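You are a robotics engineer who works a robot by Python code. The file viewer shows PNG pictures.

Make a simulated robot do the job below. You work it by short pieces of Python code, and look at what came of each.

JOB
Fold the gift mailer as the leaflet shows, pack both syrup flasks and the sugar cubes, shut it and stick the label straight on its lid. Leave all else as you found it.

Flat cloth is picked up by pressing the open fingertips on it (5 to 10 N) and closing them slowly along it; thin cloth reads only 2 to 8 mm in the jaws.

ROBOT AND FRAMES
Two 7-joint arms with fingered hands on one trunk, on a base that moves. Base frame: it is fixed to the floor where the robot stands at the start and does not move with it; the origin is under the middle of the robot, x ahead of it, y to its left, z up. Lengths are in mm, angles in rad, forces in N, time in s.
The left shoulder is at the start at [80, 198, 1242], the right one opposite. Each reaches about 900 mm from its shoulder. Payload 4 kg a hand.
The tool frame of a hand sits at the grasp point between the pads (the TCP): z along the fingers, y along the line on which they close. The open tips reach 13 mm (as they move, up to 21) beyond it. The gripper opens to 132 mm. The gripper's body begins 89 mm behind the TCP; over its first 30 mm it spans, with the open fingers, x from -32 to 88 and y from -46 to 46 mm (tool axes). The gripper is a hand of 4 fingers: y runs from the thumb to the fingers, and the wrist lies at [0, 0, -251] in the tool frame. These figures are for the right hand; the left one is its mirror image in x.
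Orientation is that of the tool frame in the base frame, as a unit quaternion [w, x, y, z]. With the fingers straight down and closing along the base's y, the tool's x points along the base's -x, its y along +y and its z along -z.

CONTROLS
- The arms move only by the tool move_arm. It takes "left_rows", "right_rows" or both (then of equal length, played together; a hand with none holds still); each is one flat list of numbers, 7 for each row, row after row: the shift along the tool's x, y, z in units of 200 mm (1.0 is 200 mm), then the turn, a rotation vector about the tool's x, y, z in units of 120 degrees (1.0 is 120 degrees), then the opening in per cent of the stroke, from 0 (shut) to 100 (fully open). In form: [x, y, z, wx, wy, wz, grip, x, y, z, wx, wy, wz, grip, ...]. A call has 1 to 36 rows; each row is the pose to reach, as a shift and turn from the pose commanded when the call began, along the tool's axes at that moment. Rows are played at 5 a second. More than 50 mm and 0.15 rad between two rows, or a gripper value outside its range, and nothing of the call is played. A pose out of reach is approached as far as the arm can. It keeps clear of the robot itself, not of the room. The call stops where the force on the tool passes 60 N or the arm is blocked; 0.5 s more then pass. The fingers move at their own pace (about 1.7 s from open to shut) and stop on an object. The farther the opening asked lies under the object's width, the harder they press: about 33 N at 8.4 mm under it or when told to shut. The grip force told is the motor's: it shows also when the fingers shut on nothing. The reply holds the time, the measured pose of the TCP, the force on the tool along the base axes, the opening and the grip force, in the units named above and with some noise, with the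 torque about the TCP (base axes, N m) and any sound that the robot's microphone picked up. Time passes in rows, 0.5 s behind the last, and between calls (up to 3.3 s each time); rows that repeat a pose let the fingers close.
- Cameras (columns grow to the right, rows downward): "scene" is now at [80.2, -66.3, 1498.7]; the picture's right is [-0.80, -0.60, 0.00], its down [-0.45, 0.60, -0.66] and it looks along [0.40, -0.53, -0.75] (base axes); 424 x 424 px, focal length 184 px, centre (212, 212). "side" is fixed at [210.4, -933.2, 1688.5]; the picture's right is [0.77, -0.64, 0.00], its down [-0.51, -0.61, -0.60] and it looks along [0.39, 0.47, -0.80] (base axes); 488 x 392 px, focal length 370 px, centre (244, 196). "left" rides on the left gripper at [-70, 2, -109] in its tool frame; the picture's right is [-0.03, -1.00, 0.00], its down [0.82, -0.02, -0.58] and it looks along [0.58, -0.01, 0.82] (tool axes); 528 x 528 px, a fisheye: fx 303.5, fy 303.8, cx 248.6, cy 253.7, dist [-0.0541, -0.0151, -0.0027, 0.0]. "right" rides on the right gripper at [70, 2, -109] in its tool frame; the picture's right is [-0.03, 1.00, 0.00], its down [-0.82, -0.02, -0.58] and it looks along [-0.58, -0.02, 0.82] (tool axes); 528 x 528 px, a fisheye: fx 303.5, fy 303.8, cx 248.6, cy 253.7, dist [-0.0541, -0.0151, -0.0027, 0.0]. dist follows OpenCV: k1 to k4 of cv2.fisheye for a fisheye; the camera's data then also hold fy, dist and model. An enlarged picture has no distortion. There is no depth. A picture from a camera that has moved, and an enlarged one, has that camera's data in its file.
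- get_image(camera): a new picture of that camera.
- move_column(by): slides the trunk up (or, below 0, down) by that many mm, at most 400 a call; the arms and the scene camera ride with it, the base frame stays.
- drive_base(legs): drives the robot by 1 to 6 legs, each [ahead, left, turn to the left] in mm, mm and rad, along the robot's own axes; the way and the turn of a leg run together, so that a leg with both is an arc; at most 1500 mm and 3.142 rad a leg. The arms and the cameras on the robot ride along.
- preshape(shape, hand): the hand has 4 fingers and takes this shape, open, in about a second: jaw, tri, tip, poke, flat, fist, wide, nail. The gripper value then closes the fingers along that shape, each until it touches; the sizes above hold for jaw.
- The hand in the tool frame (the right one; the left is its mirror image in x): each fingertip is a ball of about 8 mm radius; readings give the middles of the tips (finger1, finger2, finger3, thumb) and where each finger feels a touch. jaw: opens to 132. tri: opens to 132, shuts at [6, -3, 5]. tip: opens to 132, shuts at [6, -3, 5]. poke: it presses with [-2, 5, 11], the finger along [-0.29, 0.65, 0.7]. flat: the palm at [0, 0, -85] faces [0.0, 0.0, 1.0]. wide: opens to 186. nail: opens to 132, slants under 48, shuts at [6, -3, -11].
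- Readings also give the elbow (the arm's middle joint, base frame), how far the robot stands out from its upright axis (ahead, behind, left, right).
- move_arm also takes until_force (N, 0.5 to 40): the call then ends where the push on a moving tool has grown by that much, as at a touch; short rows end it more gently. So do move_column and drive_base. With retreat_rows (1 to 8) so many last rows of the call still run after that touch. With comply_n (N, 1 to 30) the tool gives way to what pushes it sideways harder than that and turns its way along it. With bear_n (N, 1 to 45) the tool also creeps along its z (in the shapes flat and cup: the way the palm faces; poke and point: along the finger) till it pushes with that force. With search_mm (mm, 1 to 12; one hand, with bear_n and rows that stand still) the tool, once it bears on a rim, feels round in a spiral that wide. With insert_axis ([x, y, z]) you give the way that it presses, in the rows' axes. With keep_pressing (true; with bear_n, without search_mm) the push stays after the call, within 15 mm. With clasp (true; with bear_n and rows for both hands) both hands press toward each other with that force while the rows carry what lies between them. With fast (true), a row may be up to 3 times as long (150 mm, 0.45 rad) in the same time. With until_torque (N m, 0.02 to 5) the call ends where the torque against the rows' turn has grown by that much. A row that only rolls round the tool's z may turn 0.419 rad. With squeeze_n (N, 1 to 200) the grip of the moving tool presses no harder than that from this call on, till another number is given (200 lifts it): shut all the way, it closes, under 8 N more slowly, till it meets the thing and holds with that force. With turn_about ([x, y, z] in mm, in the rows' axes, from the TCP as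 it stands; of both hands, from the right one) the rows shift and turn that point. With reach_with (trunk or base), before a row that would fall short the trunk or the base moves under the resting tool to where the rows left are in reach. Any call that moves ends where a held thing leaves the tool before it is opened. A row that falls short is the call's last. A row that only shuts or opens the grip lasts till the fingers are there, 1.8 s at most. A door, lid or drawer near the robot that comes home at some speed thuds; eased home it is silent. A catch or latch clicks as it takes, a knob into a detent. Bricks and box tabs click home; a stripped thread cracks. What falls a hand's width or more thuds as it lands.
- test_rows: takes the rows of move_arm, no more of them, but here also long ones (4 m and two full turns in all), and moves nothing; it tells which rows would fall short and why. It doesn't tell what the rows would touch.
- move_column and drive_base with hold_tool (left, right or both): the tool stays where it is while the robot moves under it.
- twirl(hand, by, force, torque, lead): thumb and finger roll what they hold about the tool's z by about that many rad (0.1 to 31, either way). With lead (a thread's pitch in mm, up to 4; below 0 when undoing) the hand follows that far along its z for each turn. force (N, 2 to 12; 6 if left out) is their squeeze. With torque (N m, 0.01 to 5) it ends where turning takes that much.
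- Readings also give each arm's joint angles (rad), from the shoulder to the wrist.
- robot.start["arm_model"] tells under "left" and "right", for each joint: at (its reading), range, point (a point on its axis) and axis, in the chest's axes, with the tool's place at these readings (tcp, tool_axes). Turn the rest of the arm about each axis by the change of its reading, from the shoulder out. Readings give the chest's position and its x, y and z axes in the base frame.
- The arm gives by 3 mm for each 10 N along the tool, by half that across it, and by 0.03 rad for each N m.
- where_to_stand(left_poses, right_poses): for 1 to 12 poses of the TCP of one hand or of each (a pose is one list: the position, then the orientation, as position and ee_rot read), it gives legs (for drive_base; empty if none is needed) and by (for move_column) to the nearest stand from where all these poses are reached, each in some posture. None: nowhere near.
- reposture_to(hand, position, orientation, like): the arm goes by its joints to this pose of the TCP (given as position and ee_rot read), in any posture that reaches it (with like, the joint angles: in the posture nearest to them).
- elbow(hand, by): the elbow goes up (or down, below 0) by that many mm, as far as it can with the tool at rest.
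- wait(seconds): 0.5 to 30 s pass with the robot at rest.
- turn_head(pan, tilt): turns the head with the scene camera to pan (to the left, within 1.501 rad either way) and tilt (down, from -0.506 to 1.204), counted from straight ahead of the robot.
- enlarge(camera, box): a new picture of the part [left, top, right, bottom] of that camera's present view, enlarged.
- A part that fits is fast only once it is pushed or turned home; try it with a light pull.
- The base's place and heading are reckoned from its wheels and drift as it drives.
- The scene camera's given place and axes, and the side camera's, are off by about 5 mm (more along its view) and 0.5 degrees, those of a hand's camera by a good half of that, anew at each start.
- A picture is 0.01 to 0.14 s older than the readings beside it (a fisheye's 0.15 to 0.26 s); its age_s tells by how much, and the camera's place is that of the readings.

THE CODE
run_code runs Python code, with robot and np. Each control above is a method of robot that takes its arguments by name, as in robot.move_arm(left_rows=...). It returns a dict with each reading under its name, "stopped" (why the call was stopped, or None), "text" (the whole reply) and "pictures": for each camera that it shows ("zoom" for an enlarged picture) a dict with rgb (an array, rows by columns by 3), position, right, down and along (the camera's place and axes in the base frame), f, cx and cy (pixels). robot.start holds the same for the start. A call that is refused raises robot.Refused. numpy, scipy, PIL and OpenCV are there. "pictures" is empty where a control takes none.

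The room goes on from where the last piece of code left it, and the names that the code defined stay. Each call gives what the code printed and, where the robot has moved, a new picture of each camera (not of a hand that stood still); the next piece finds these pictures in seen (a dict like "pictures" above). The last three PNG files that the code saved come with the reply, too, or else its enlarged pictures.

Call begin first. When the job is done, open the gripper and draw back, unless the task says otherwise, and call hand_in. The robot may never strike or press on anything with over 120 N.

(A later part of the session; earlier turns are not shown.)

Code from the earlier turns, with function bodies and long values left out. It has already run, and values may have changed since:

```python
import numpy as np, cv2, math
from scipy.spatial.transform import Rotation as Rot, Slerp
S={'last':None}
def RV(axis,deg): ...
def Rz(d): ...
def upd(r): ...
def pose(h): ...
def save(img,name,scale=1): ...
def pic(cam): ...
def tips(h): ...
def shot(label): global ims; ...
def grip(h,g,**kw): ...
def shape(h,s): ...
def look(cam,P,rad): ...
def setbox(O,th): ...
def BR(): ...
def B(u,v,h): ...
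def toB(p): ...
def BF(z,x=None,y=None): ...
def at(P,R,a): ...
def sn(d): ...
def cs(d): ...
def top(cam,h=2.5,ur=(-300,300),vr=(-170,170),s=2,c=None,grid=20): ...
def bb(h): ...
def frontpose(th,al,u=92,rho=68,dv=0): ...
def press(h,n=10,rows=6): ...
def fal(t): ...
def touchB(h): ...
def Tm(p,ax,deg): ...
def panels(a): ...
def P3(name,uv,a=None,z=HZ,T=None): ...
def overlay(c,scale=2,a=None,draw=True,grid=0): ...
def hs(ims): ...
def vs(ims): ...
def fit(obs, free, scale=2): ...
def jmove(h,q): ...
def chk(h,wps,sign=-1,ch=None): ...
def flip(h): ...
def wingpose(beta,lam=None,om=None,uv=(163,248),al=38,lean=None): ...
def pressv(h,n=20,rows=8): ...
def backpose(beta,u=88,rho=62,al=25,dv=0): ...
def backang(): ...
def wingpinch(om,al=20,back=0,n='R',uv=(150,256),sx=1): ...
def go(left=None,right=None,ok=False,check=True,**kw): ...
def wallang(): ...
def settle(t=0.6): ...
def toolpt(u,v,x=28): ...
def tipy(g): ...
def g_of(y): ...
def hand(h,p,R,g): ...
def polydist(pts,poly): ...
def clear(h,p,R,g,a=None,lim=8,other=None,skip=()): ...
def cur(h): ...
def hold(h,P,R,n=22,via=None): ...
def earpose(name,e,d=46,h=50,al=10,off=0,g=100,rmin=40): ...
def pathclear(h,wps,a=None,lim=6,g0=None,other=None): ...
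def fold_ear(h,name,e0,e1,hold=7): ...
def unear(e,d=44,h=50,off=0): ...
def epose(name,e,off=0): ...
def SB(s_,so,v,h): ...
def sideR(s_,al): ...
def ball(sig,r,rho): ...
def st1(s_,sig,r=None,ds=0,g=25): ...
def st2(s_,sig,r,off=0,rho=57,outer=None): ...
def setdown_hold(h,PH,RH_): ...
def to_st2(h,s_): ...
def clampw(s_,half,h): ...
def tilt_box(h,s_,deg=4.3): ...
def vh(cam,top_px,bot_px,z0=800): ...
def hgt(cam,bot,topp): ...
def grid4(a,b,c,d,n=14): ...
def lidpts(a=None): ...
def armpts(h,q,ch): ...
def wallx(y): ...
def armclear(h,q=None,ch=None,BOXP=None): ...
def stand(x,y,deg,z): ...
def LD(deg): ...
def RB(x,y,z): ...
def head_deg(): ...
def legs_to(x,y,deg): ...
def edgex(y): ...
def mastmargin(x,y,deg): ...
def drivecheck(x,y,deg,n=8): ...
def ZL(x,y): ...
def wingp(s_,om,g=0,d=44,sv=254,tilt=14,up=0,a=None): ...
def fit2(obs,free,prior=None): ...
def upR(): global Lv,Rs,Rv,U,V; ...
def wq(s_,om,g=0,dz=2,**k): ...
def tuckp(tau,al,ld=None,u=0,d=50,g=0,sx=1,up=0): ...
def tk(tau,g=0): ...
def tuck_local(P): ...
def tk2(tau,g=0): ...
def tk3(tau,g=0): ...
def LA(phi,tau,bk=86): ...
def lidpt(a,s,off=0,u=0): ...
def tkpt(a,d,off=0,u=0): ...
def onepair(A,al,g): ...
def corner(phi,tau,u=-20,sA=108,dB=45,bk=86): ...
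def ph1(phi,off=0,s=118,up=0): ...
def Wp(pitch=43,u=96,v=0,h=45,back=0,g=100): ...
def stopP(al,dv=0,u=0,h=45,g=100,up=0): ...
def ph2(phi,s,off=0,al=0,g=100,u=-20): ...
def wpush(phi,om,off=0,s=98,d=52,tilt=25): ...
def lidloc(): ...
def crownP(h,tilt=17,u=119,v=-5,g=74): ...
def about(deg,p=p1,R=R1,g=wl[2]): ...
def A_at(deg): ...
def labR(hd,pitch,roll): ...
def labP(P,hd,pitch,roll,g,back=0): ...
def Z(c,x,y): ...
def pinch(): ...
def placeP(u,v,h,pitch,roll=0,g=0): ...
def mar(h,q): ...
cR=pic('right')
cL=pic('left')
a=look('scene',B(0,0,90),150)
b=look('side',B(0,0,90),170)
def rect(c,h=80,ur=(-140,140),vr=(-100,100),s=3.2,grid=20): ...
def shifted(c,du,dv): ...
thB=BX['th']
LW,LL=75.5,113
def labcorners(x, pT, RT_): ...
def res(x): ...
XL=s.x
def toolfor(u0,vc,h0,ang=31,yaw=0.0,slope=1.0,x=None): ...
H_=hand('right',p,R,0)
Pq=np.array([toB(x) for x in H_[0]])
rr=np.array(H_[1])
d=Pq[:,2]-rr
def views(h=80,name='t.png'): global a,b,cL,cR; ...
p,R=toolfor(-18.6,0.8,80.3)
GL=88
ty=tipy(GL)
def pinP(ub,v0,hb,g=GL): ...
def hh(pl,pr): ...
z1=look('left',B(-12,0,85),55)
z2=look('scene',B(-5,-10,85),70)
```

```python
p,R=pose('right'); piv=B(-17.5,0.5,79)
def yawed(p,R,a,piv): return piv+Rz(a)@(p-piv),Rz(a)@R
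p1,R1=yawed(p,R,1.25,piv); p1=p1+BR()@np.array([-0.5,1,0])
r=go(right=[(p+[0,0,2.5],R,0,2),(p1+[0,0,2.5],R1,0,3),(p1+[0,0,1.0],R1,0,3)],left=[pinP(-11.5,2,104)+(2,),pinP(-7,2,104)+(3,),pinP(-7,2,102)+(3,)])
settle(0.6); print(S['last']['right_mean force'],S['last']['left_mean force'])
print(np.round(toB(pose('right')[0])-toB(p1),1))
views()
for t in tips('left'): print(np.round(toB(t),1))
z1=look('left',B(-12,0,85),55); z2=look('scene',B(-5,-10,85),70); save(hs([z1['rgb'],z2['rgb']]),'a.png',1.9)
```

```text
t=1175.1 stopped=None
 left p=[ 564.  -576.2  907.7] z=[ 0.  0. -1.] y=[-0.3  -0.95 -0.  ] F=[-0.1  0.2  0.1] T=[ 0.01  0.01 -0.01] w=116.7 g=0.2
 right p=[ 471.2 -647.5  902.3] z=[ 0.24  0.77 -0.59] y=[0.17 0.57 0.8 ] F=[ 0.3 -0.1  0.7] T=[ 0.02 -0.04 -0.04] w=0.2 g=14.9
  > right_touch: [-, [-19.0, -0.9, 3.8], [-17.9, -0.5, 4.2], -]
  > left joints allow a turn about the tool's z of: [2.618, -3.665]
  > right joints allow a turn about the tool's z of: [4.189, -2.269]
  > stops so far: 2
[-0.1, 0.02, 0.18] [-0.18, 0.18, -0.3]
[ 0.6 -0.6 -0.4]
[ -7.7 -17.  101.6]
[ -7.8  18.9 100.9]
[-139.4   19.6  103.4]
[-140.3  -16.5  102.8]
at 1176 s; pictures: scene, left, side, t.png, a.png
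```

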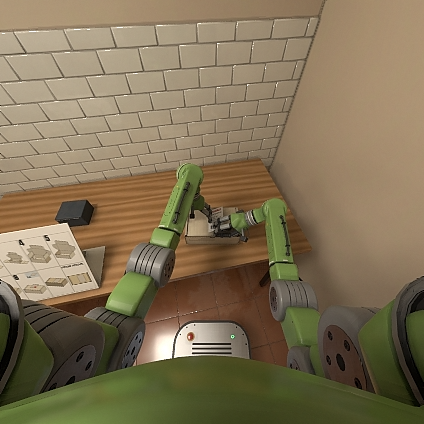

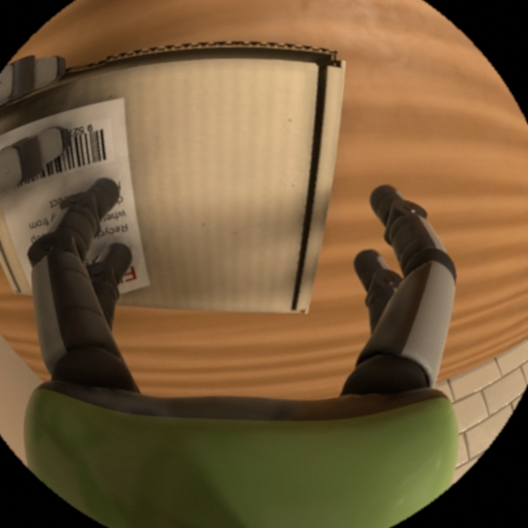

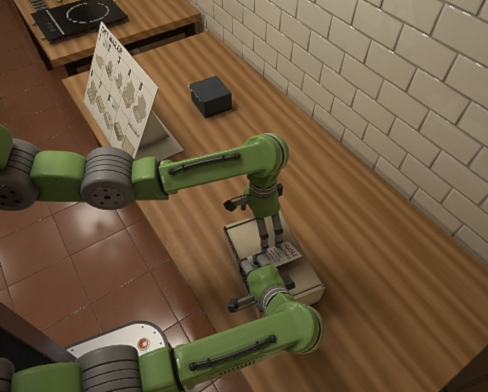

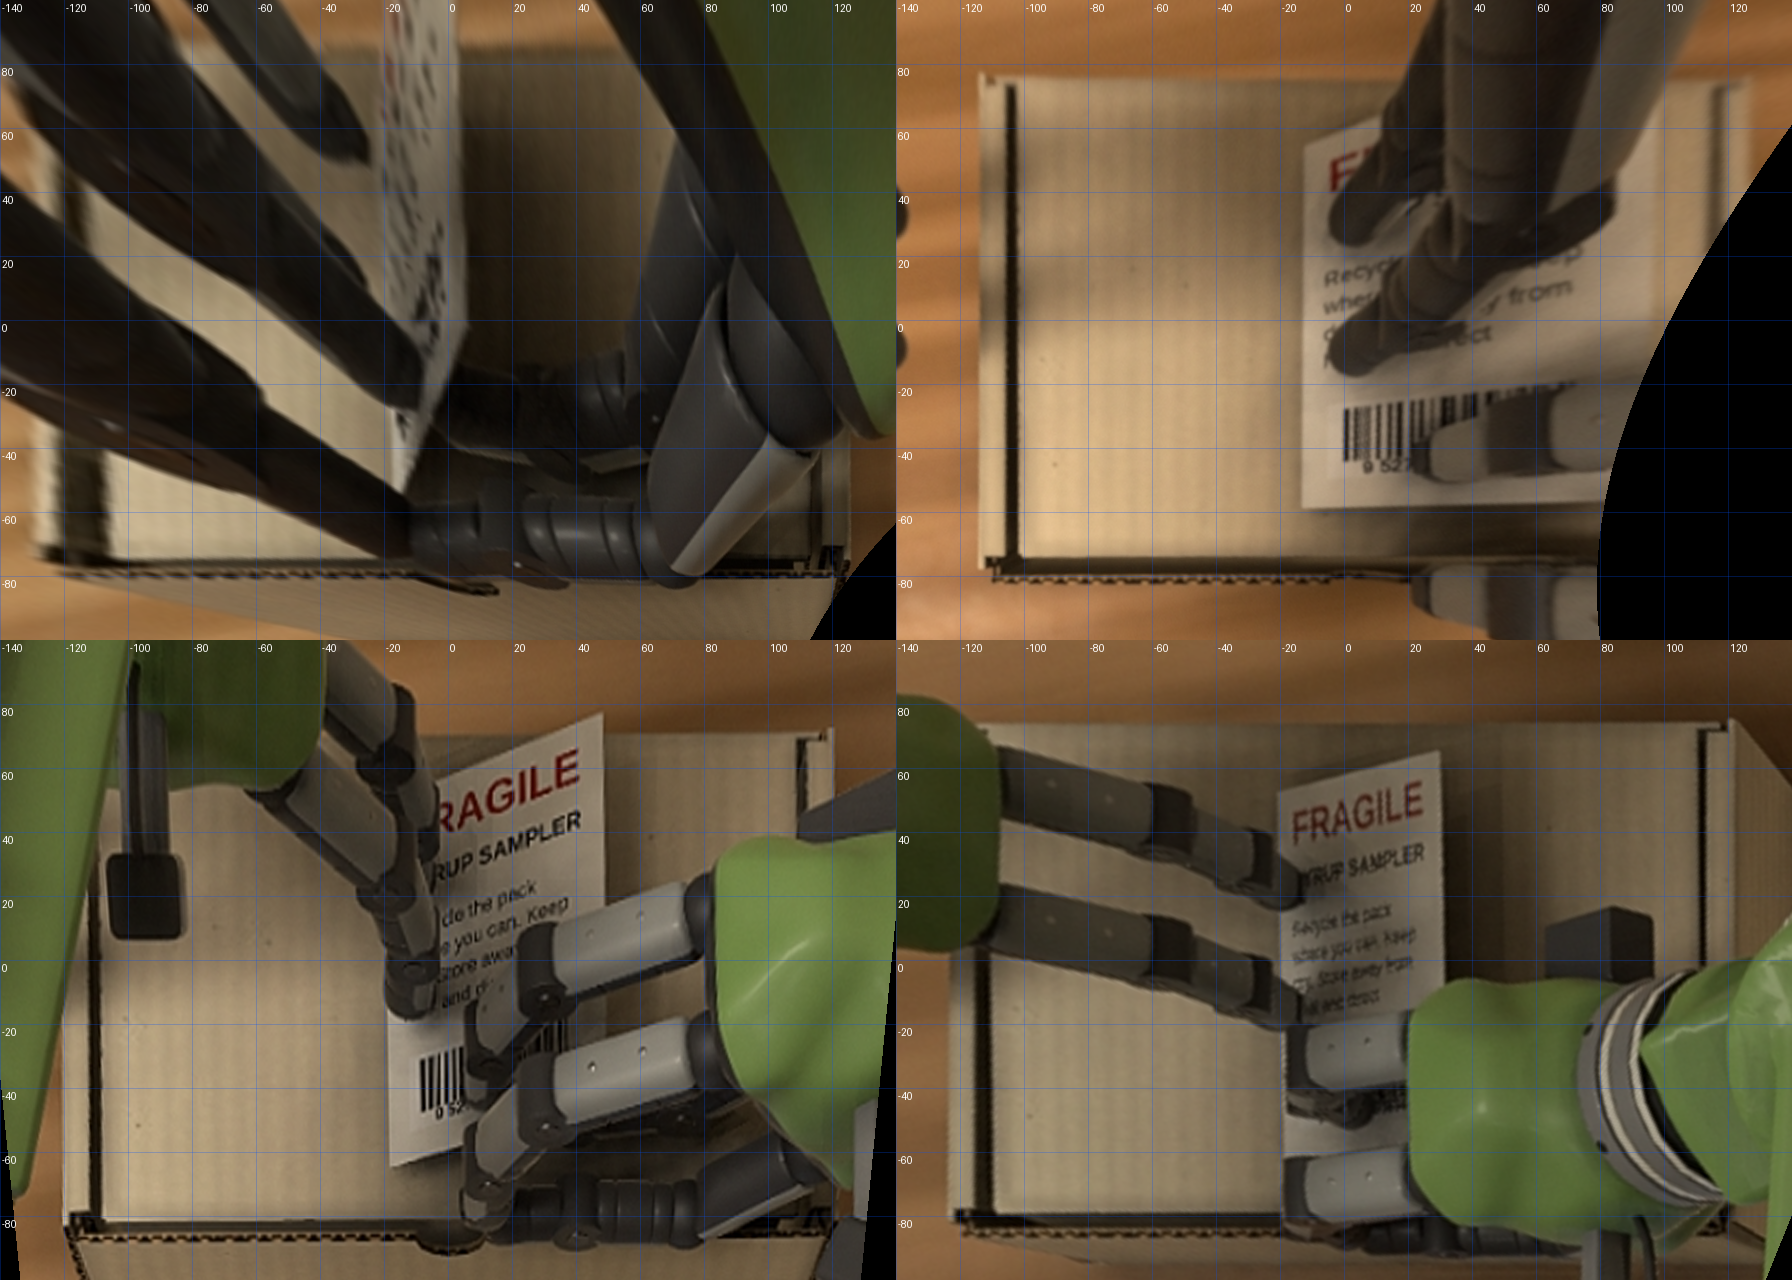

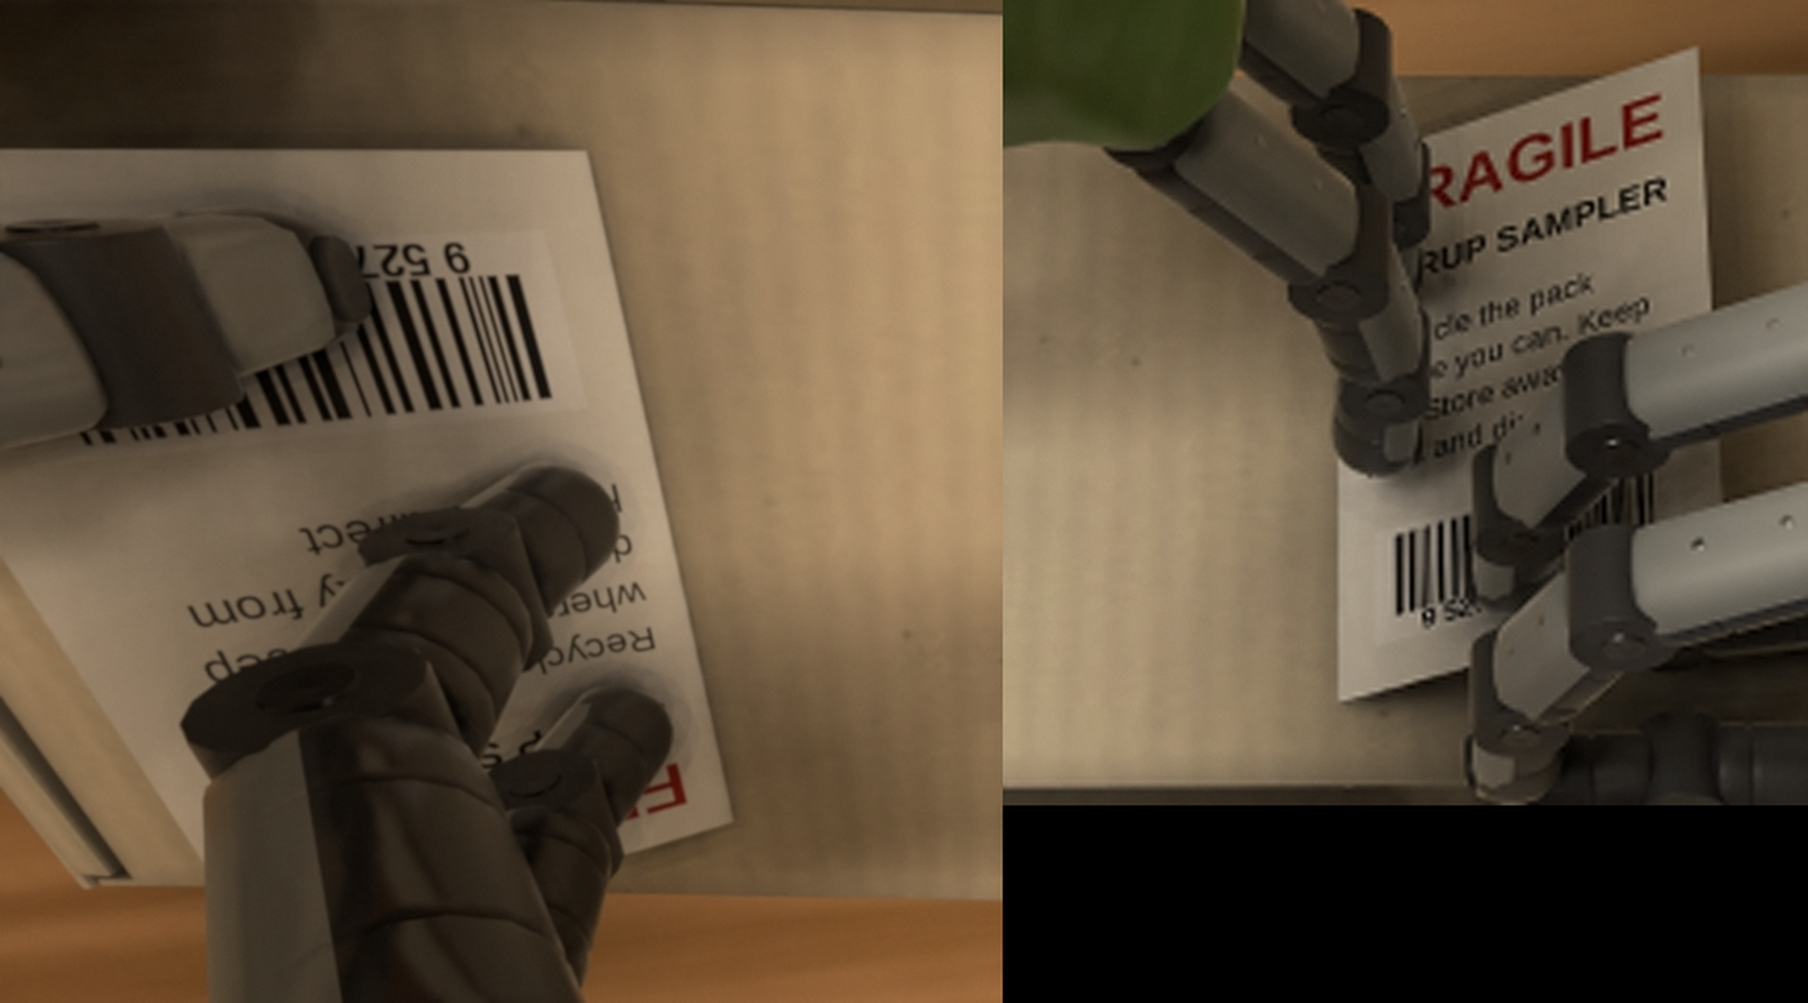

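```python
hb=[99,97,95.5,94,92.5,91,89.5,88]
r=go(left=[pinP(-7,2,h)+(2,) for h in hb],until_force=1.5)
settle(0.6); print(S['last']['right_mean force'],S['last']['left_mean force'],S['last'].get('left_touch'))
for t in tips('left')[:2]: print(np.round(toB(t),1))
views()
```

```text
t=1177.0 stopped=stopped in row 4 (left hand): the force on the tool changed by as much as was asked; the commanded pose now lies on the row's line, as far along as the tool got
 left p=[ 565.1 -577.1  903.8] z=[ 0.  0. -1.] y=[-0.3  -0.95 -0.  ] F=[-0.3  0.5  0.9] T=[-0.04  0.01 -0.01] w=116.7 g=0.1
  > left_touch: [-, [22.9, 72.5, 12.6], -, -]
  > right_touch: [-, [-18.4, -1.1, 4.6], [-17.9, -0.5, 4.0], -]
  > left joints allow a turn about the tool's z of: [2.618, -3.665]
  > stops so far: 2
  > stopped in row 4 (left hand): the force on the tool changed by as much as was asked; the commanded pose now lies on the row's line, as far along as the tool got
[-0.12, -0.04, 0.17] [0.07, 0.2, 0.83] None
[ -7.1 -15.8  97.3]
[-7.  20.1 98.1]
at 1178 s; pictures: scene, left, side, t.png
```

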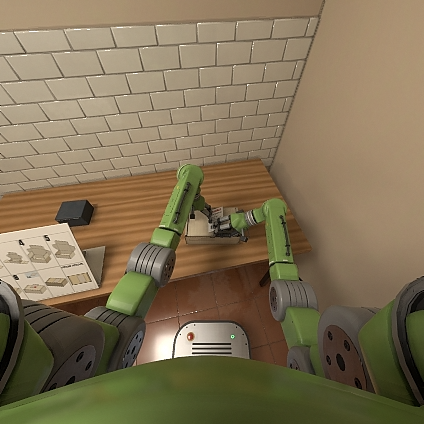

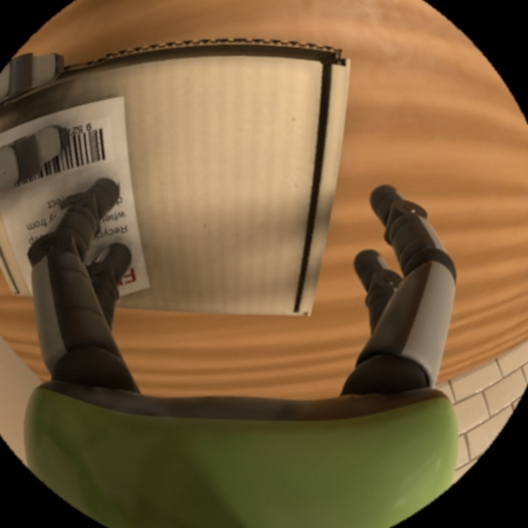

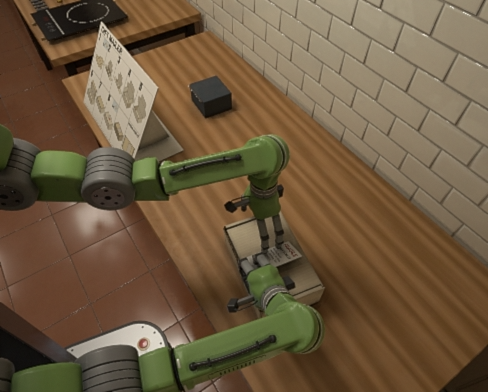

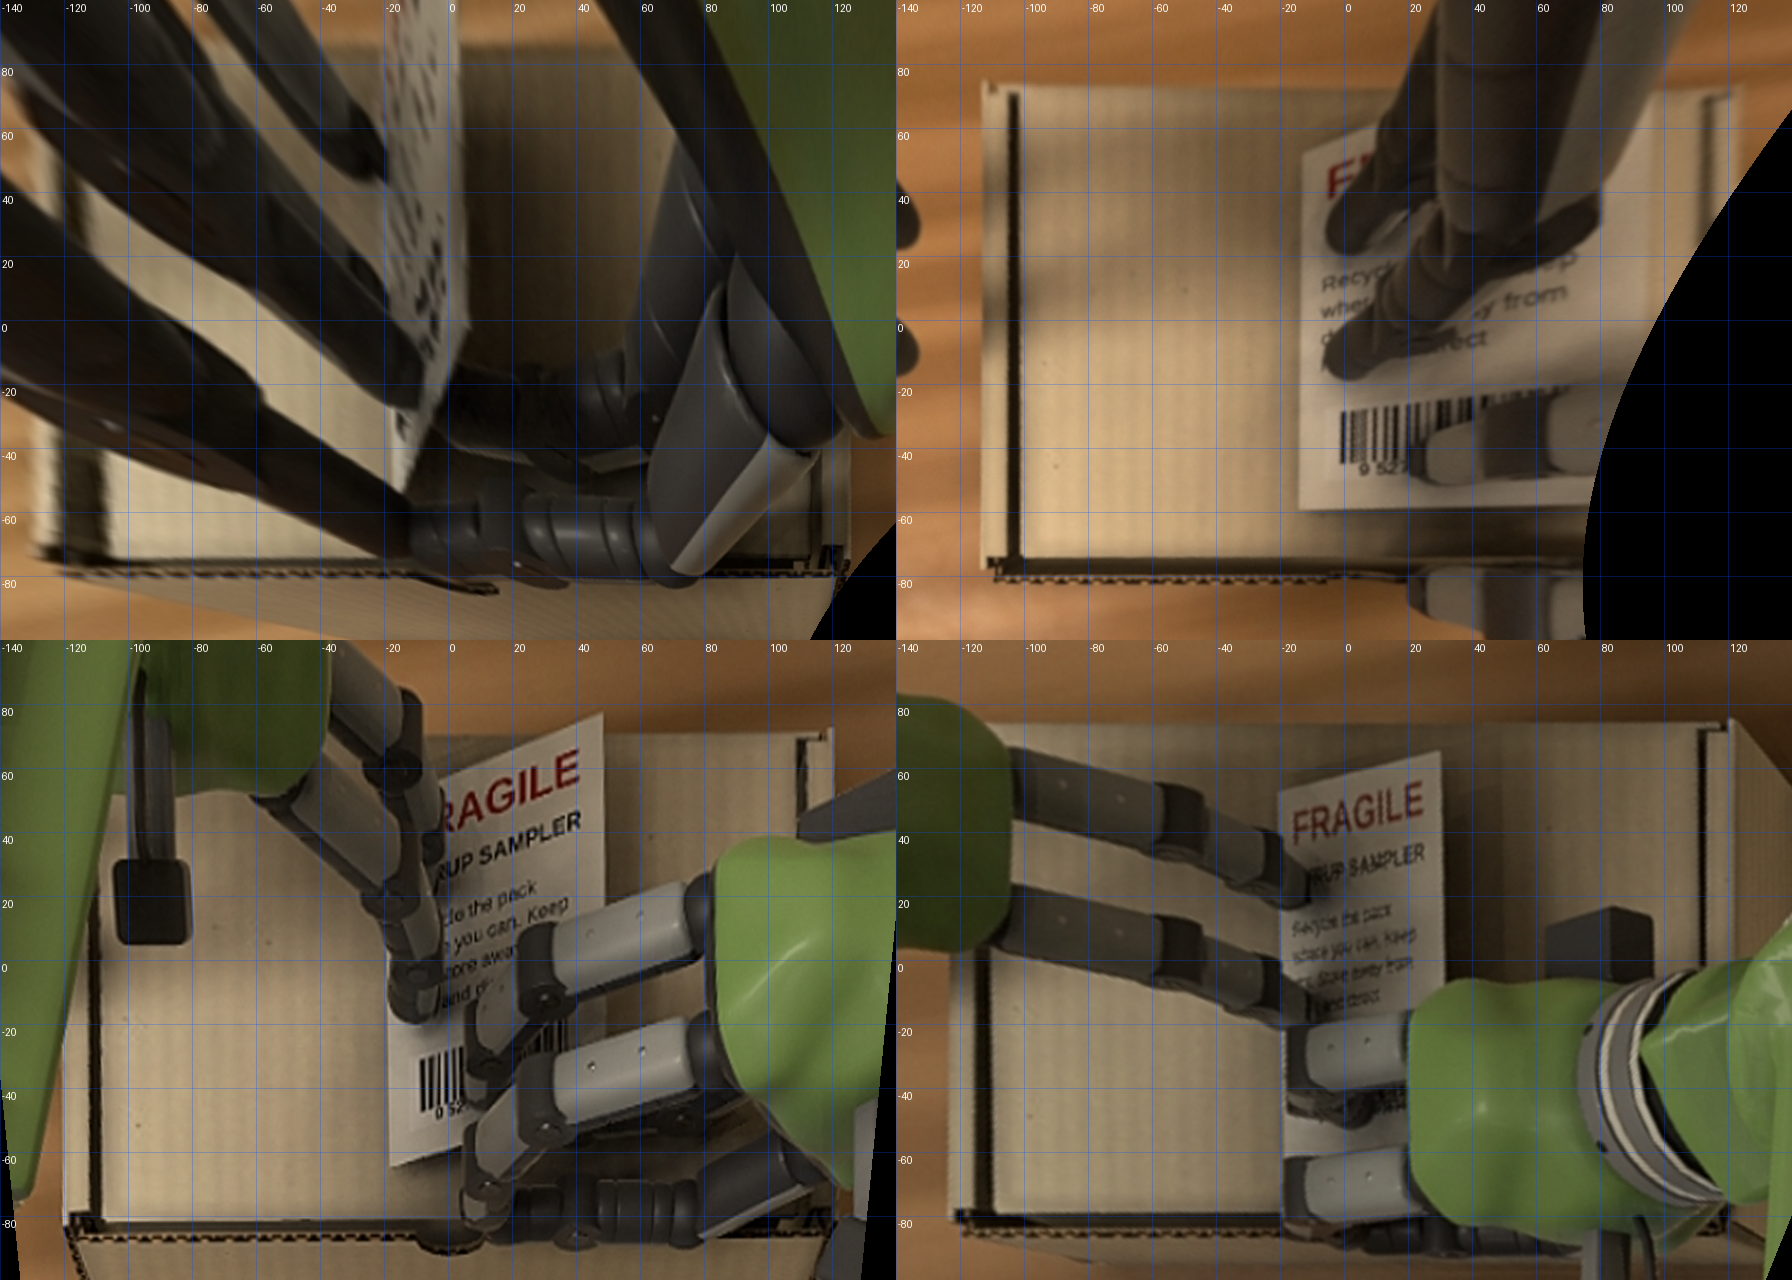

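```python
r=upd(robot.move_arm(left_rows=[0,0,0,0,0,0,GL]*8,bear_n=3,keep_pressing=True))
print(r['text'])
for t in tips('left')[:2]: print(np.round(toB(t),1))
views()
```

```text
time_s: 1179.8
left_position: [564.3, -575.8, 902.5]
left_ee_rot: [0.004, 0.988, -0.155, 0.002]
left_contact_force: [0.8, 1.1, 3.7]
left_mean force: [-0.24, 0.7, 2.31]
left_still pressing with: 3
left_torque: [-0.28, -0.01, 0.03]
left_width: 116.2
left_grip_force: 0.0
left_shape: jaw
left_fingertips: [[-18.3, 66.0, 6.0], [17.6, 66.1, 5.1], [18.4, -65.7, 4.6], [-17.7, -66.7, 5.3]]
left_touch: [-, [23.9, 72.5, 13.1], -, -]
left_joint angles: [-0.251, 0.148, 0.986, 0.641, 0.784, -2.204, -0.541]
left_elbow: [304.9, -411.0, 1129.5]
right_position: [470.9, -647.8, 902.3]
right_ee_rot: [0.072, 0.13, 0.883, 0.445]
right_contact_force: [-0.2, -0.3, -1.0]
right_mean force: [-0.1, -0.45, -0.3]
right_torque: [-0.01, -0.04, -0.04]
right_width: 0.2
right_grip_force: 14.8
right_shape: jaw
right_fingertips: [[17.8, 6.1, 4.4], [-17.8, 3.9, 3.9], [-17.7, -5.6, 5.0], [18.6, -5.1, 4.2]]
right_touch: [-, [-17.5, -1.2, 4.6], [-18.1, -1.5, 4.1], -]
right_joint angles: [0.068, -0.206, 1.011, 0.801, 1.609, -2.021, -0.929]
right_elbow: [125.8, -728.2, 1078.6]
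left joints allow a turn about the tool's z of: [2.618, -3.665]
trunk travel left (down, up): [-743.0, 97.0]
robot x, y, heading: [2.0, -473.3, -0.311]
stands out: [625.0, 275.0, 280.0, 280.0]
chest position: [5.2, -475.3, 1333.1]
chest axes: [[0.9529, -0.3033, -0.0021], [0.3033, 0.9529, 0.0002], [0.002, -0.0009, 1.0]]
head pan, tilt: [0.002, 0.949]
stops so far: 2
[ -8.  -17.1  96.9]
[-7.8 18.8 98. ]
at 1180 s; pictures: scene, side, t.png
```

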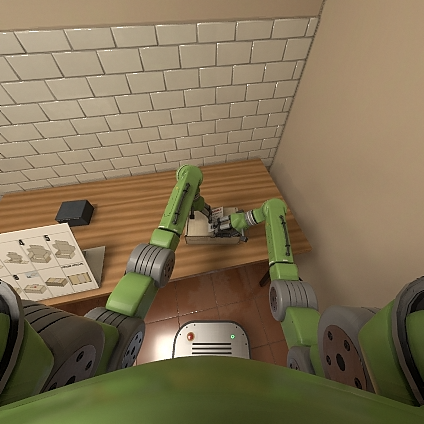

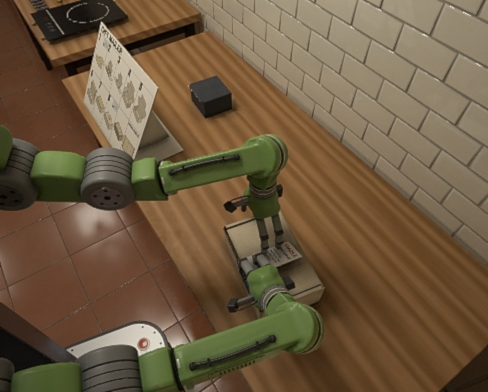

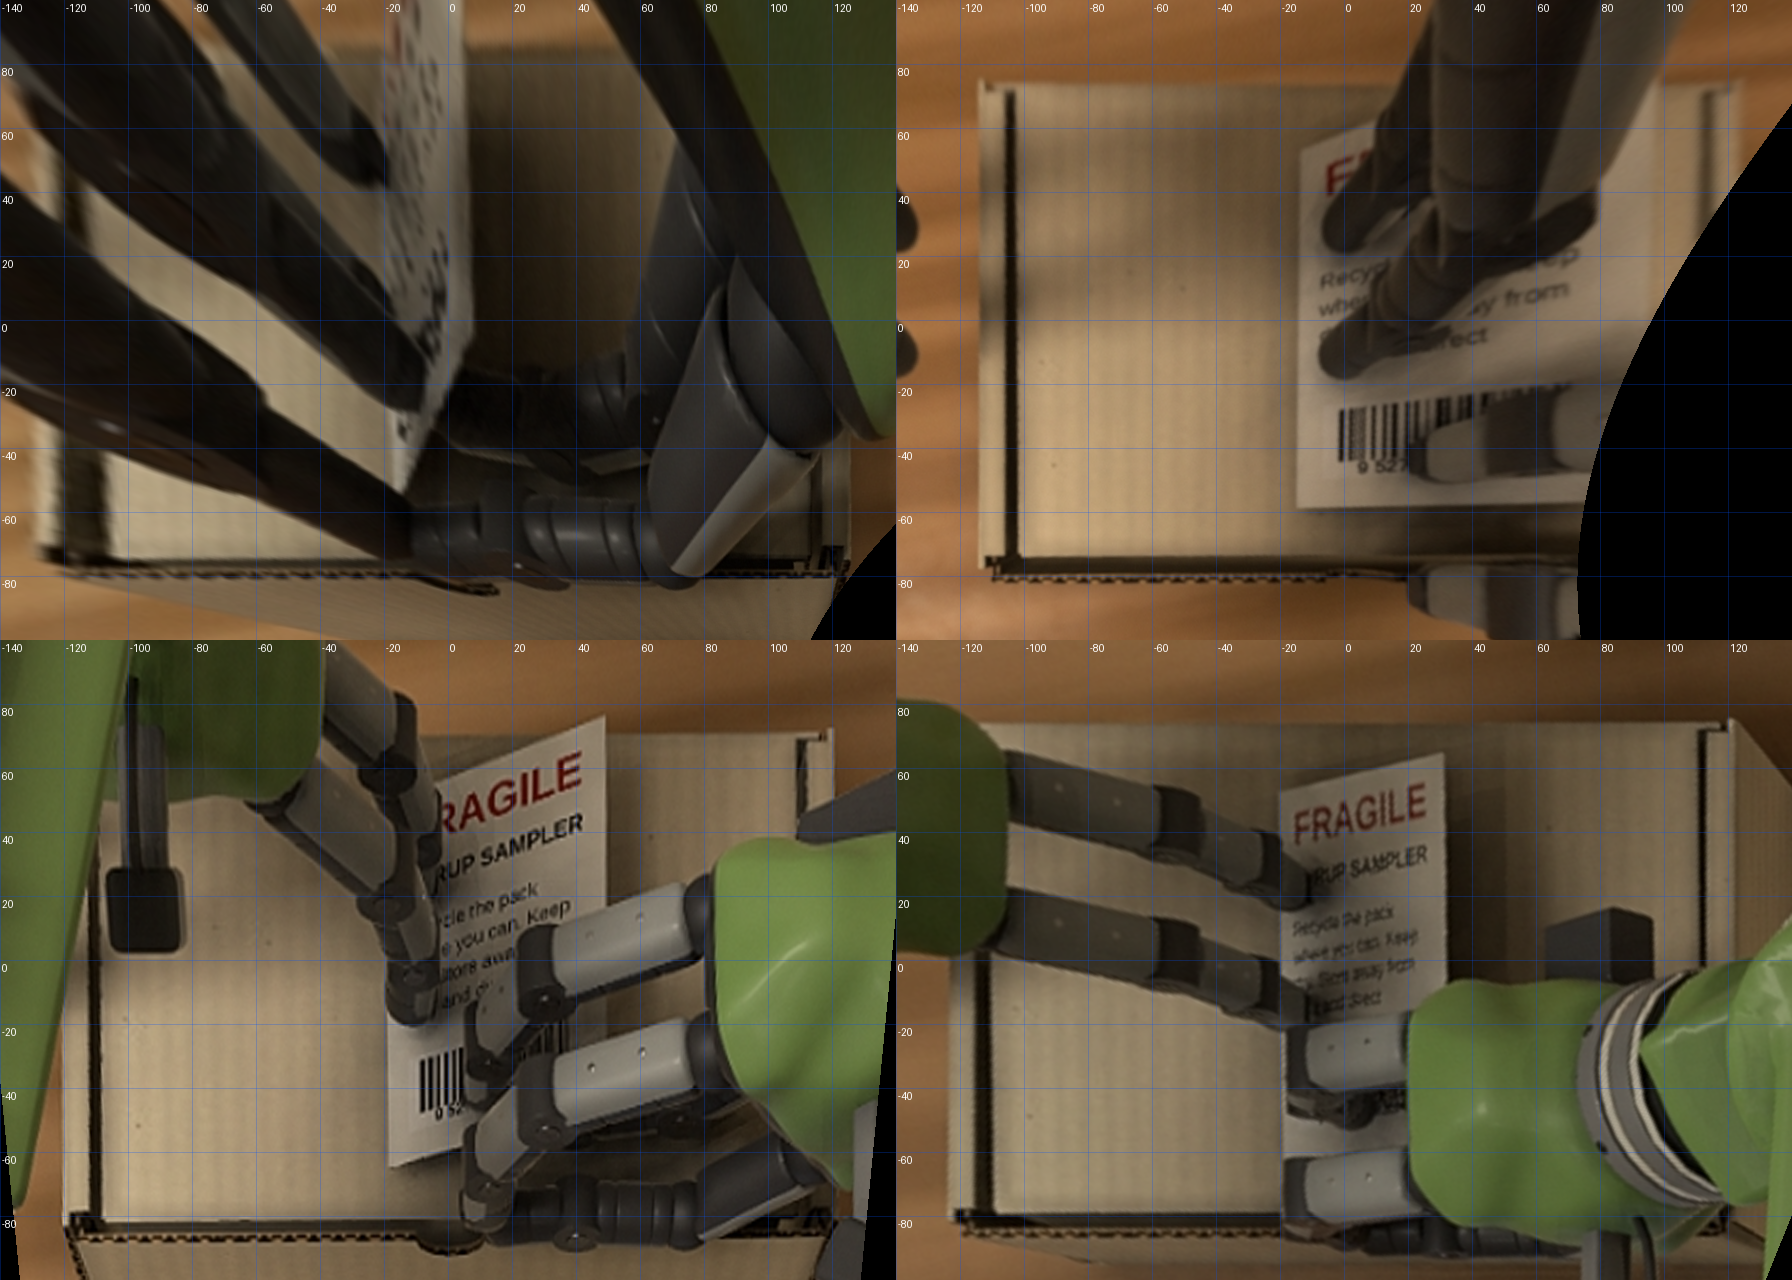

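```python
rows=[]
for k in [0.25,0.5,0.75,1,1,1,1,1]: rows+=[0,0,0,0,k*2.0/120,0,GL]
r=upd(robot.move_arm(left_rows=rows,bear_n=3.5,keep_pressing=True,turn_about=[20,70,13]))
for k in ('left_mean force','left_torque','left_touch','left_fingertips','right_mean force'): print(k,r.get(k))
for t in tips('left')[:2]: print(np.round(toB(t),1))
views()
```

```text
left_mean force [0.53, 1.3, 4.03]
left_torque [-0.21, 0.11, -0.04]
left_touch [[-19.2, 70.5, 13.1], [18.1, 71.6, 12.4], None, None]
left_fingertips [[-17.8, 65.5, 5.0], [17.6, 66.1, 5.1], [18.4, -65.7, 4.6], [-17.7, -66.7, 5.3]]
right_mean force [-0.27, -0.66, -0.65]
[ -8.1 -15.   96.1]
[-7.4 20.4 97.2]
at 1182 s; pictures: scene, side, t.png
```

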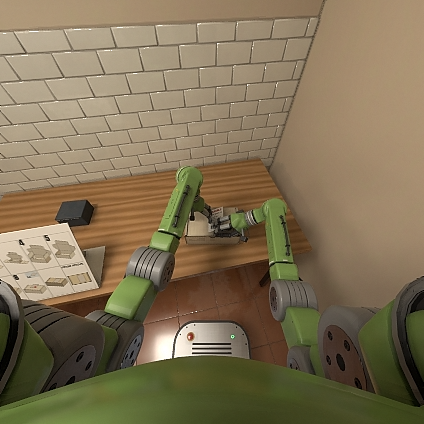

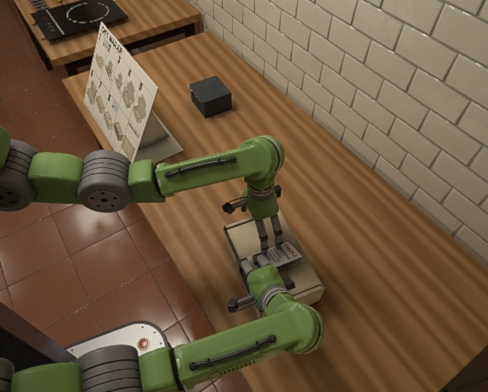

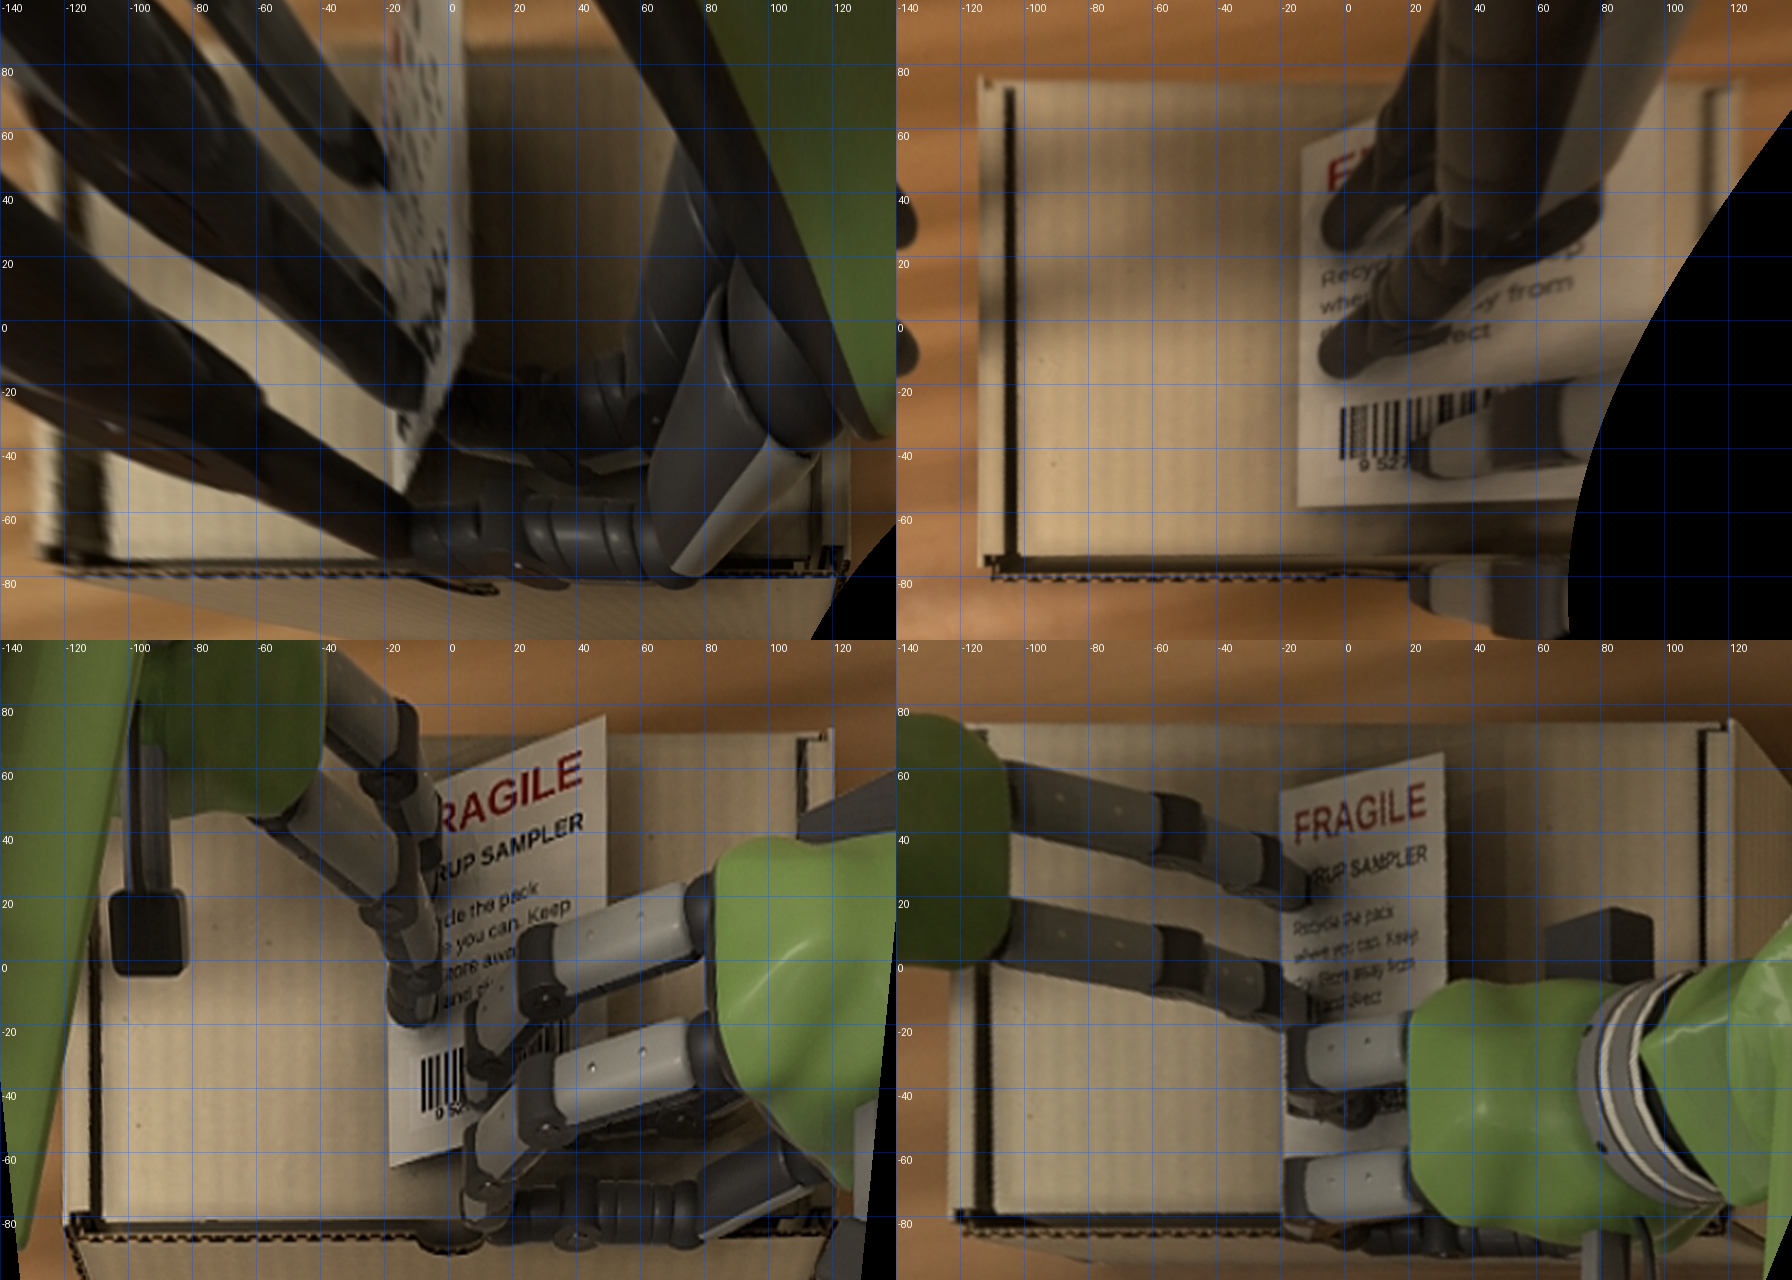

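```python
rows=[]
for g,y in [(3,1.0),(3,1.0),(6,2.8),(6,2.8),(9,4.5),(9,4.5),(9,4.5)]: rows+=[0,y/200,0,0,0,0,g]
r=upd(robot.move_arm(right_rows=rows))
print(r['stopped'])
for k in ('left_contact_force','left_still pressing with','left_touch','right_mean force','right_touch','right_fingertips','right_width'): print(k,r.get(k))
for t in tips('left')[:2]: print(np.round(toB(t),1))
for t in tips('right'): print(np.round(toB(t),1))
views(); save(cR['rgb'],'r.png',1.8)
```

```text
None
left_contact_force [1.0, 1.2, 3.2]
left_still pressing with 3.5
left_touch [[-19.1, 72.2, 13.1], None, None, None]
right_mean force [0.55, 0.46, 2.53]
right_touch [None, None, [-19.2, -36.6, -5.3], None]
right_fingertips [[18.1, 14.2, 4.8], [-17.9, 14.0, 4.9], [-17.8, -13.7, 5.0], [19.7, -13.5, 5.4]]
right_width 12.0
[ -8.2 -15.2  96.3]
[-7.6 20.2 97.4]
[  7.5 -84.2 114.8]
[  7.  -48.2 115.1]
[ 23.4 -47.7  92.8]
[ 23.5 -85.2  92.2]
at 1183 s; pictures: scene, right, side, t.png, r.png
```

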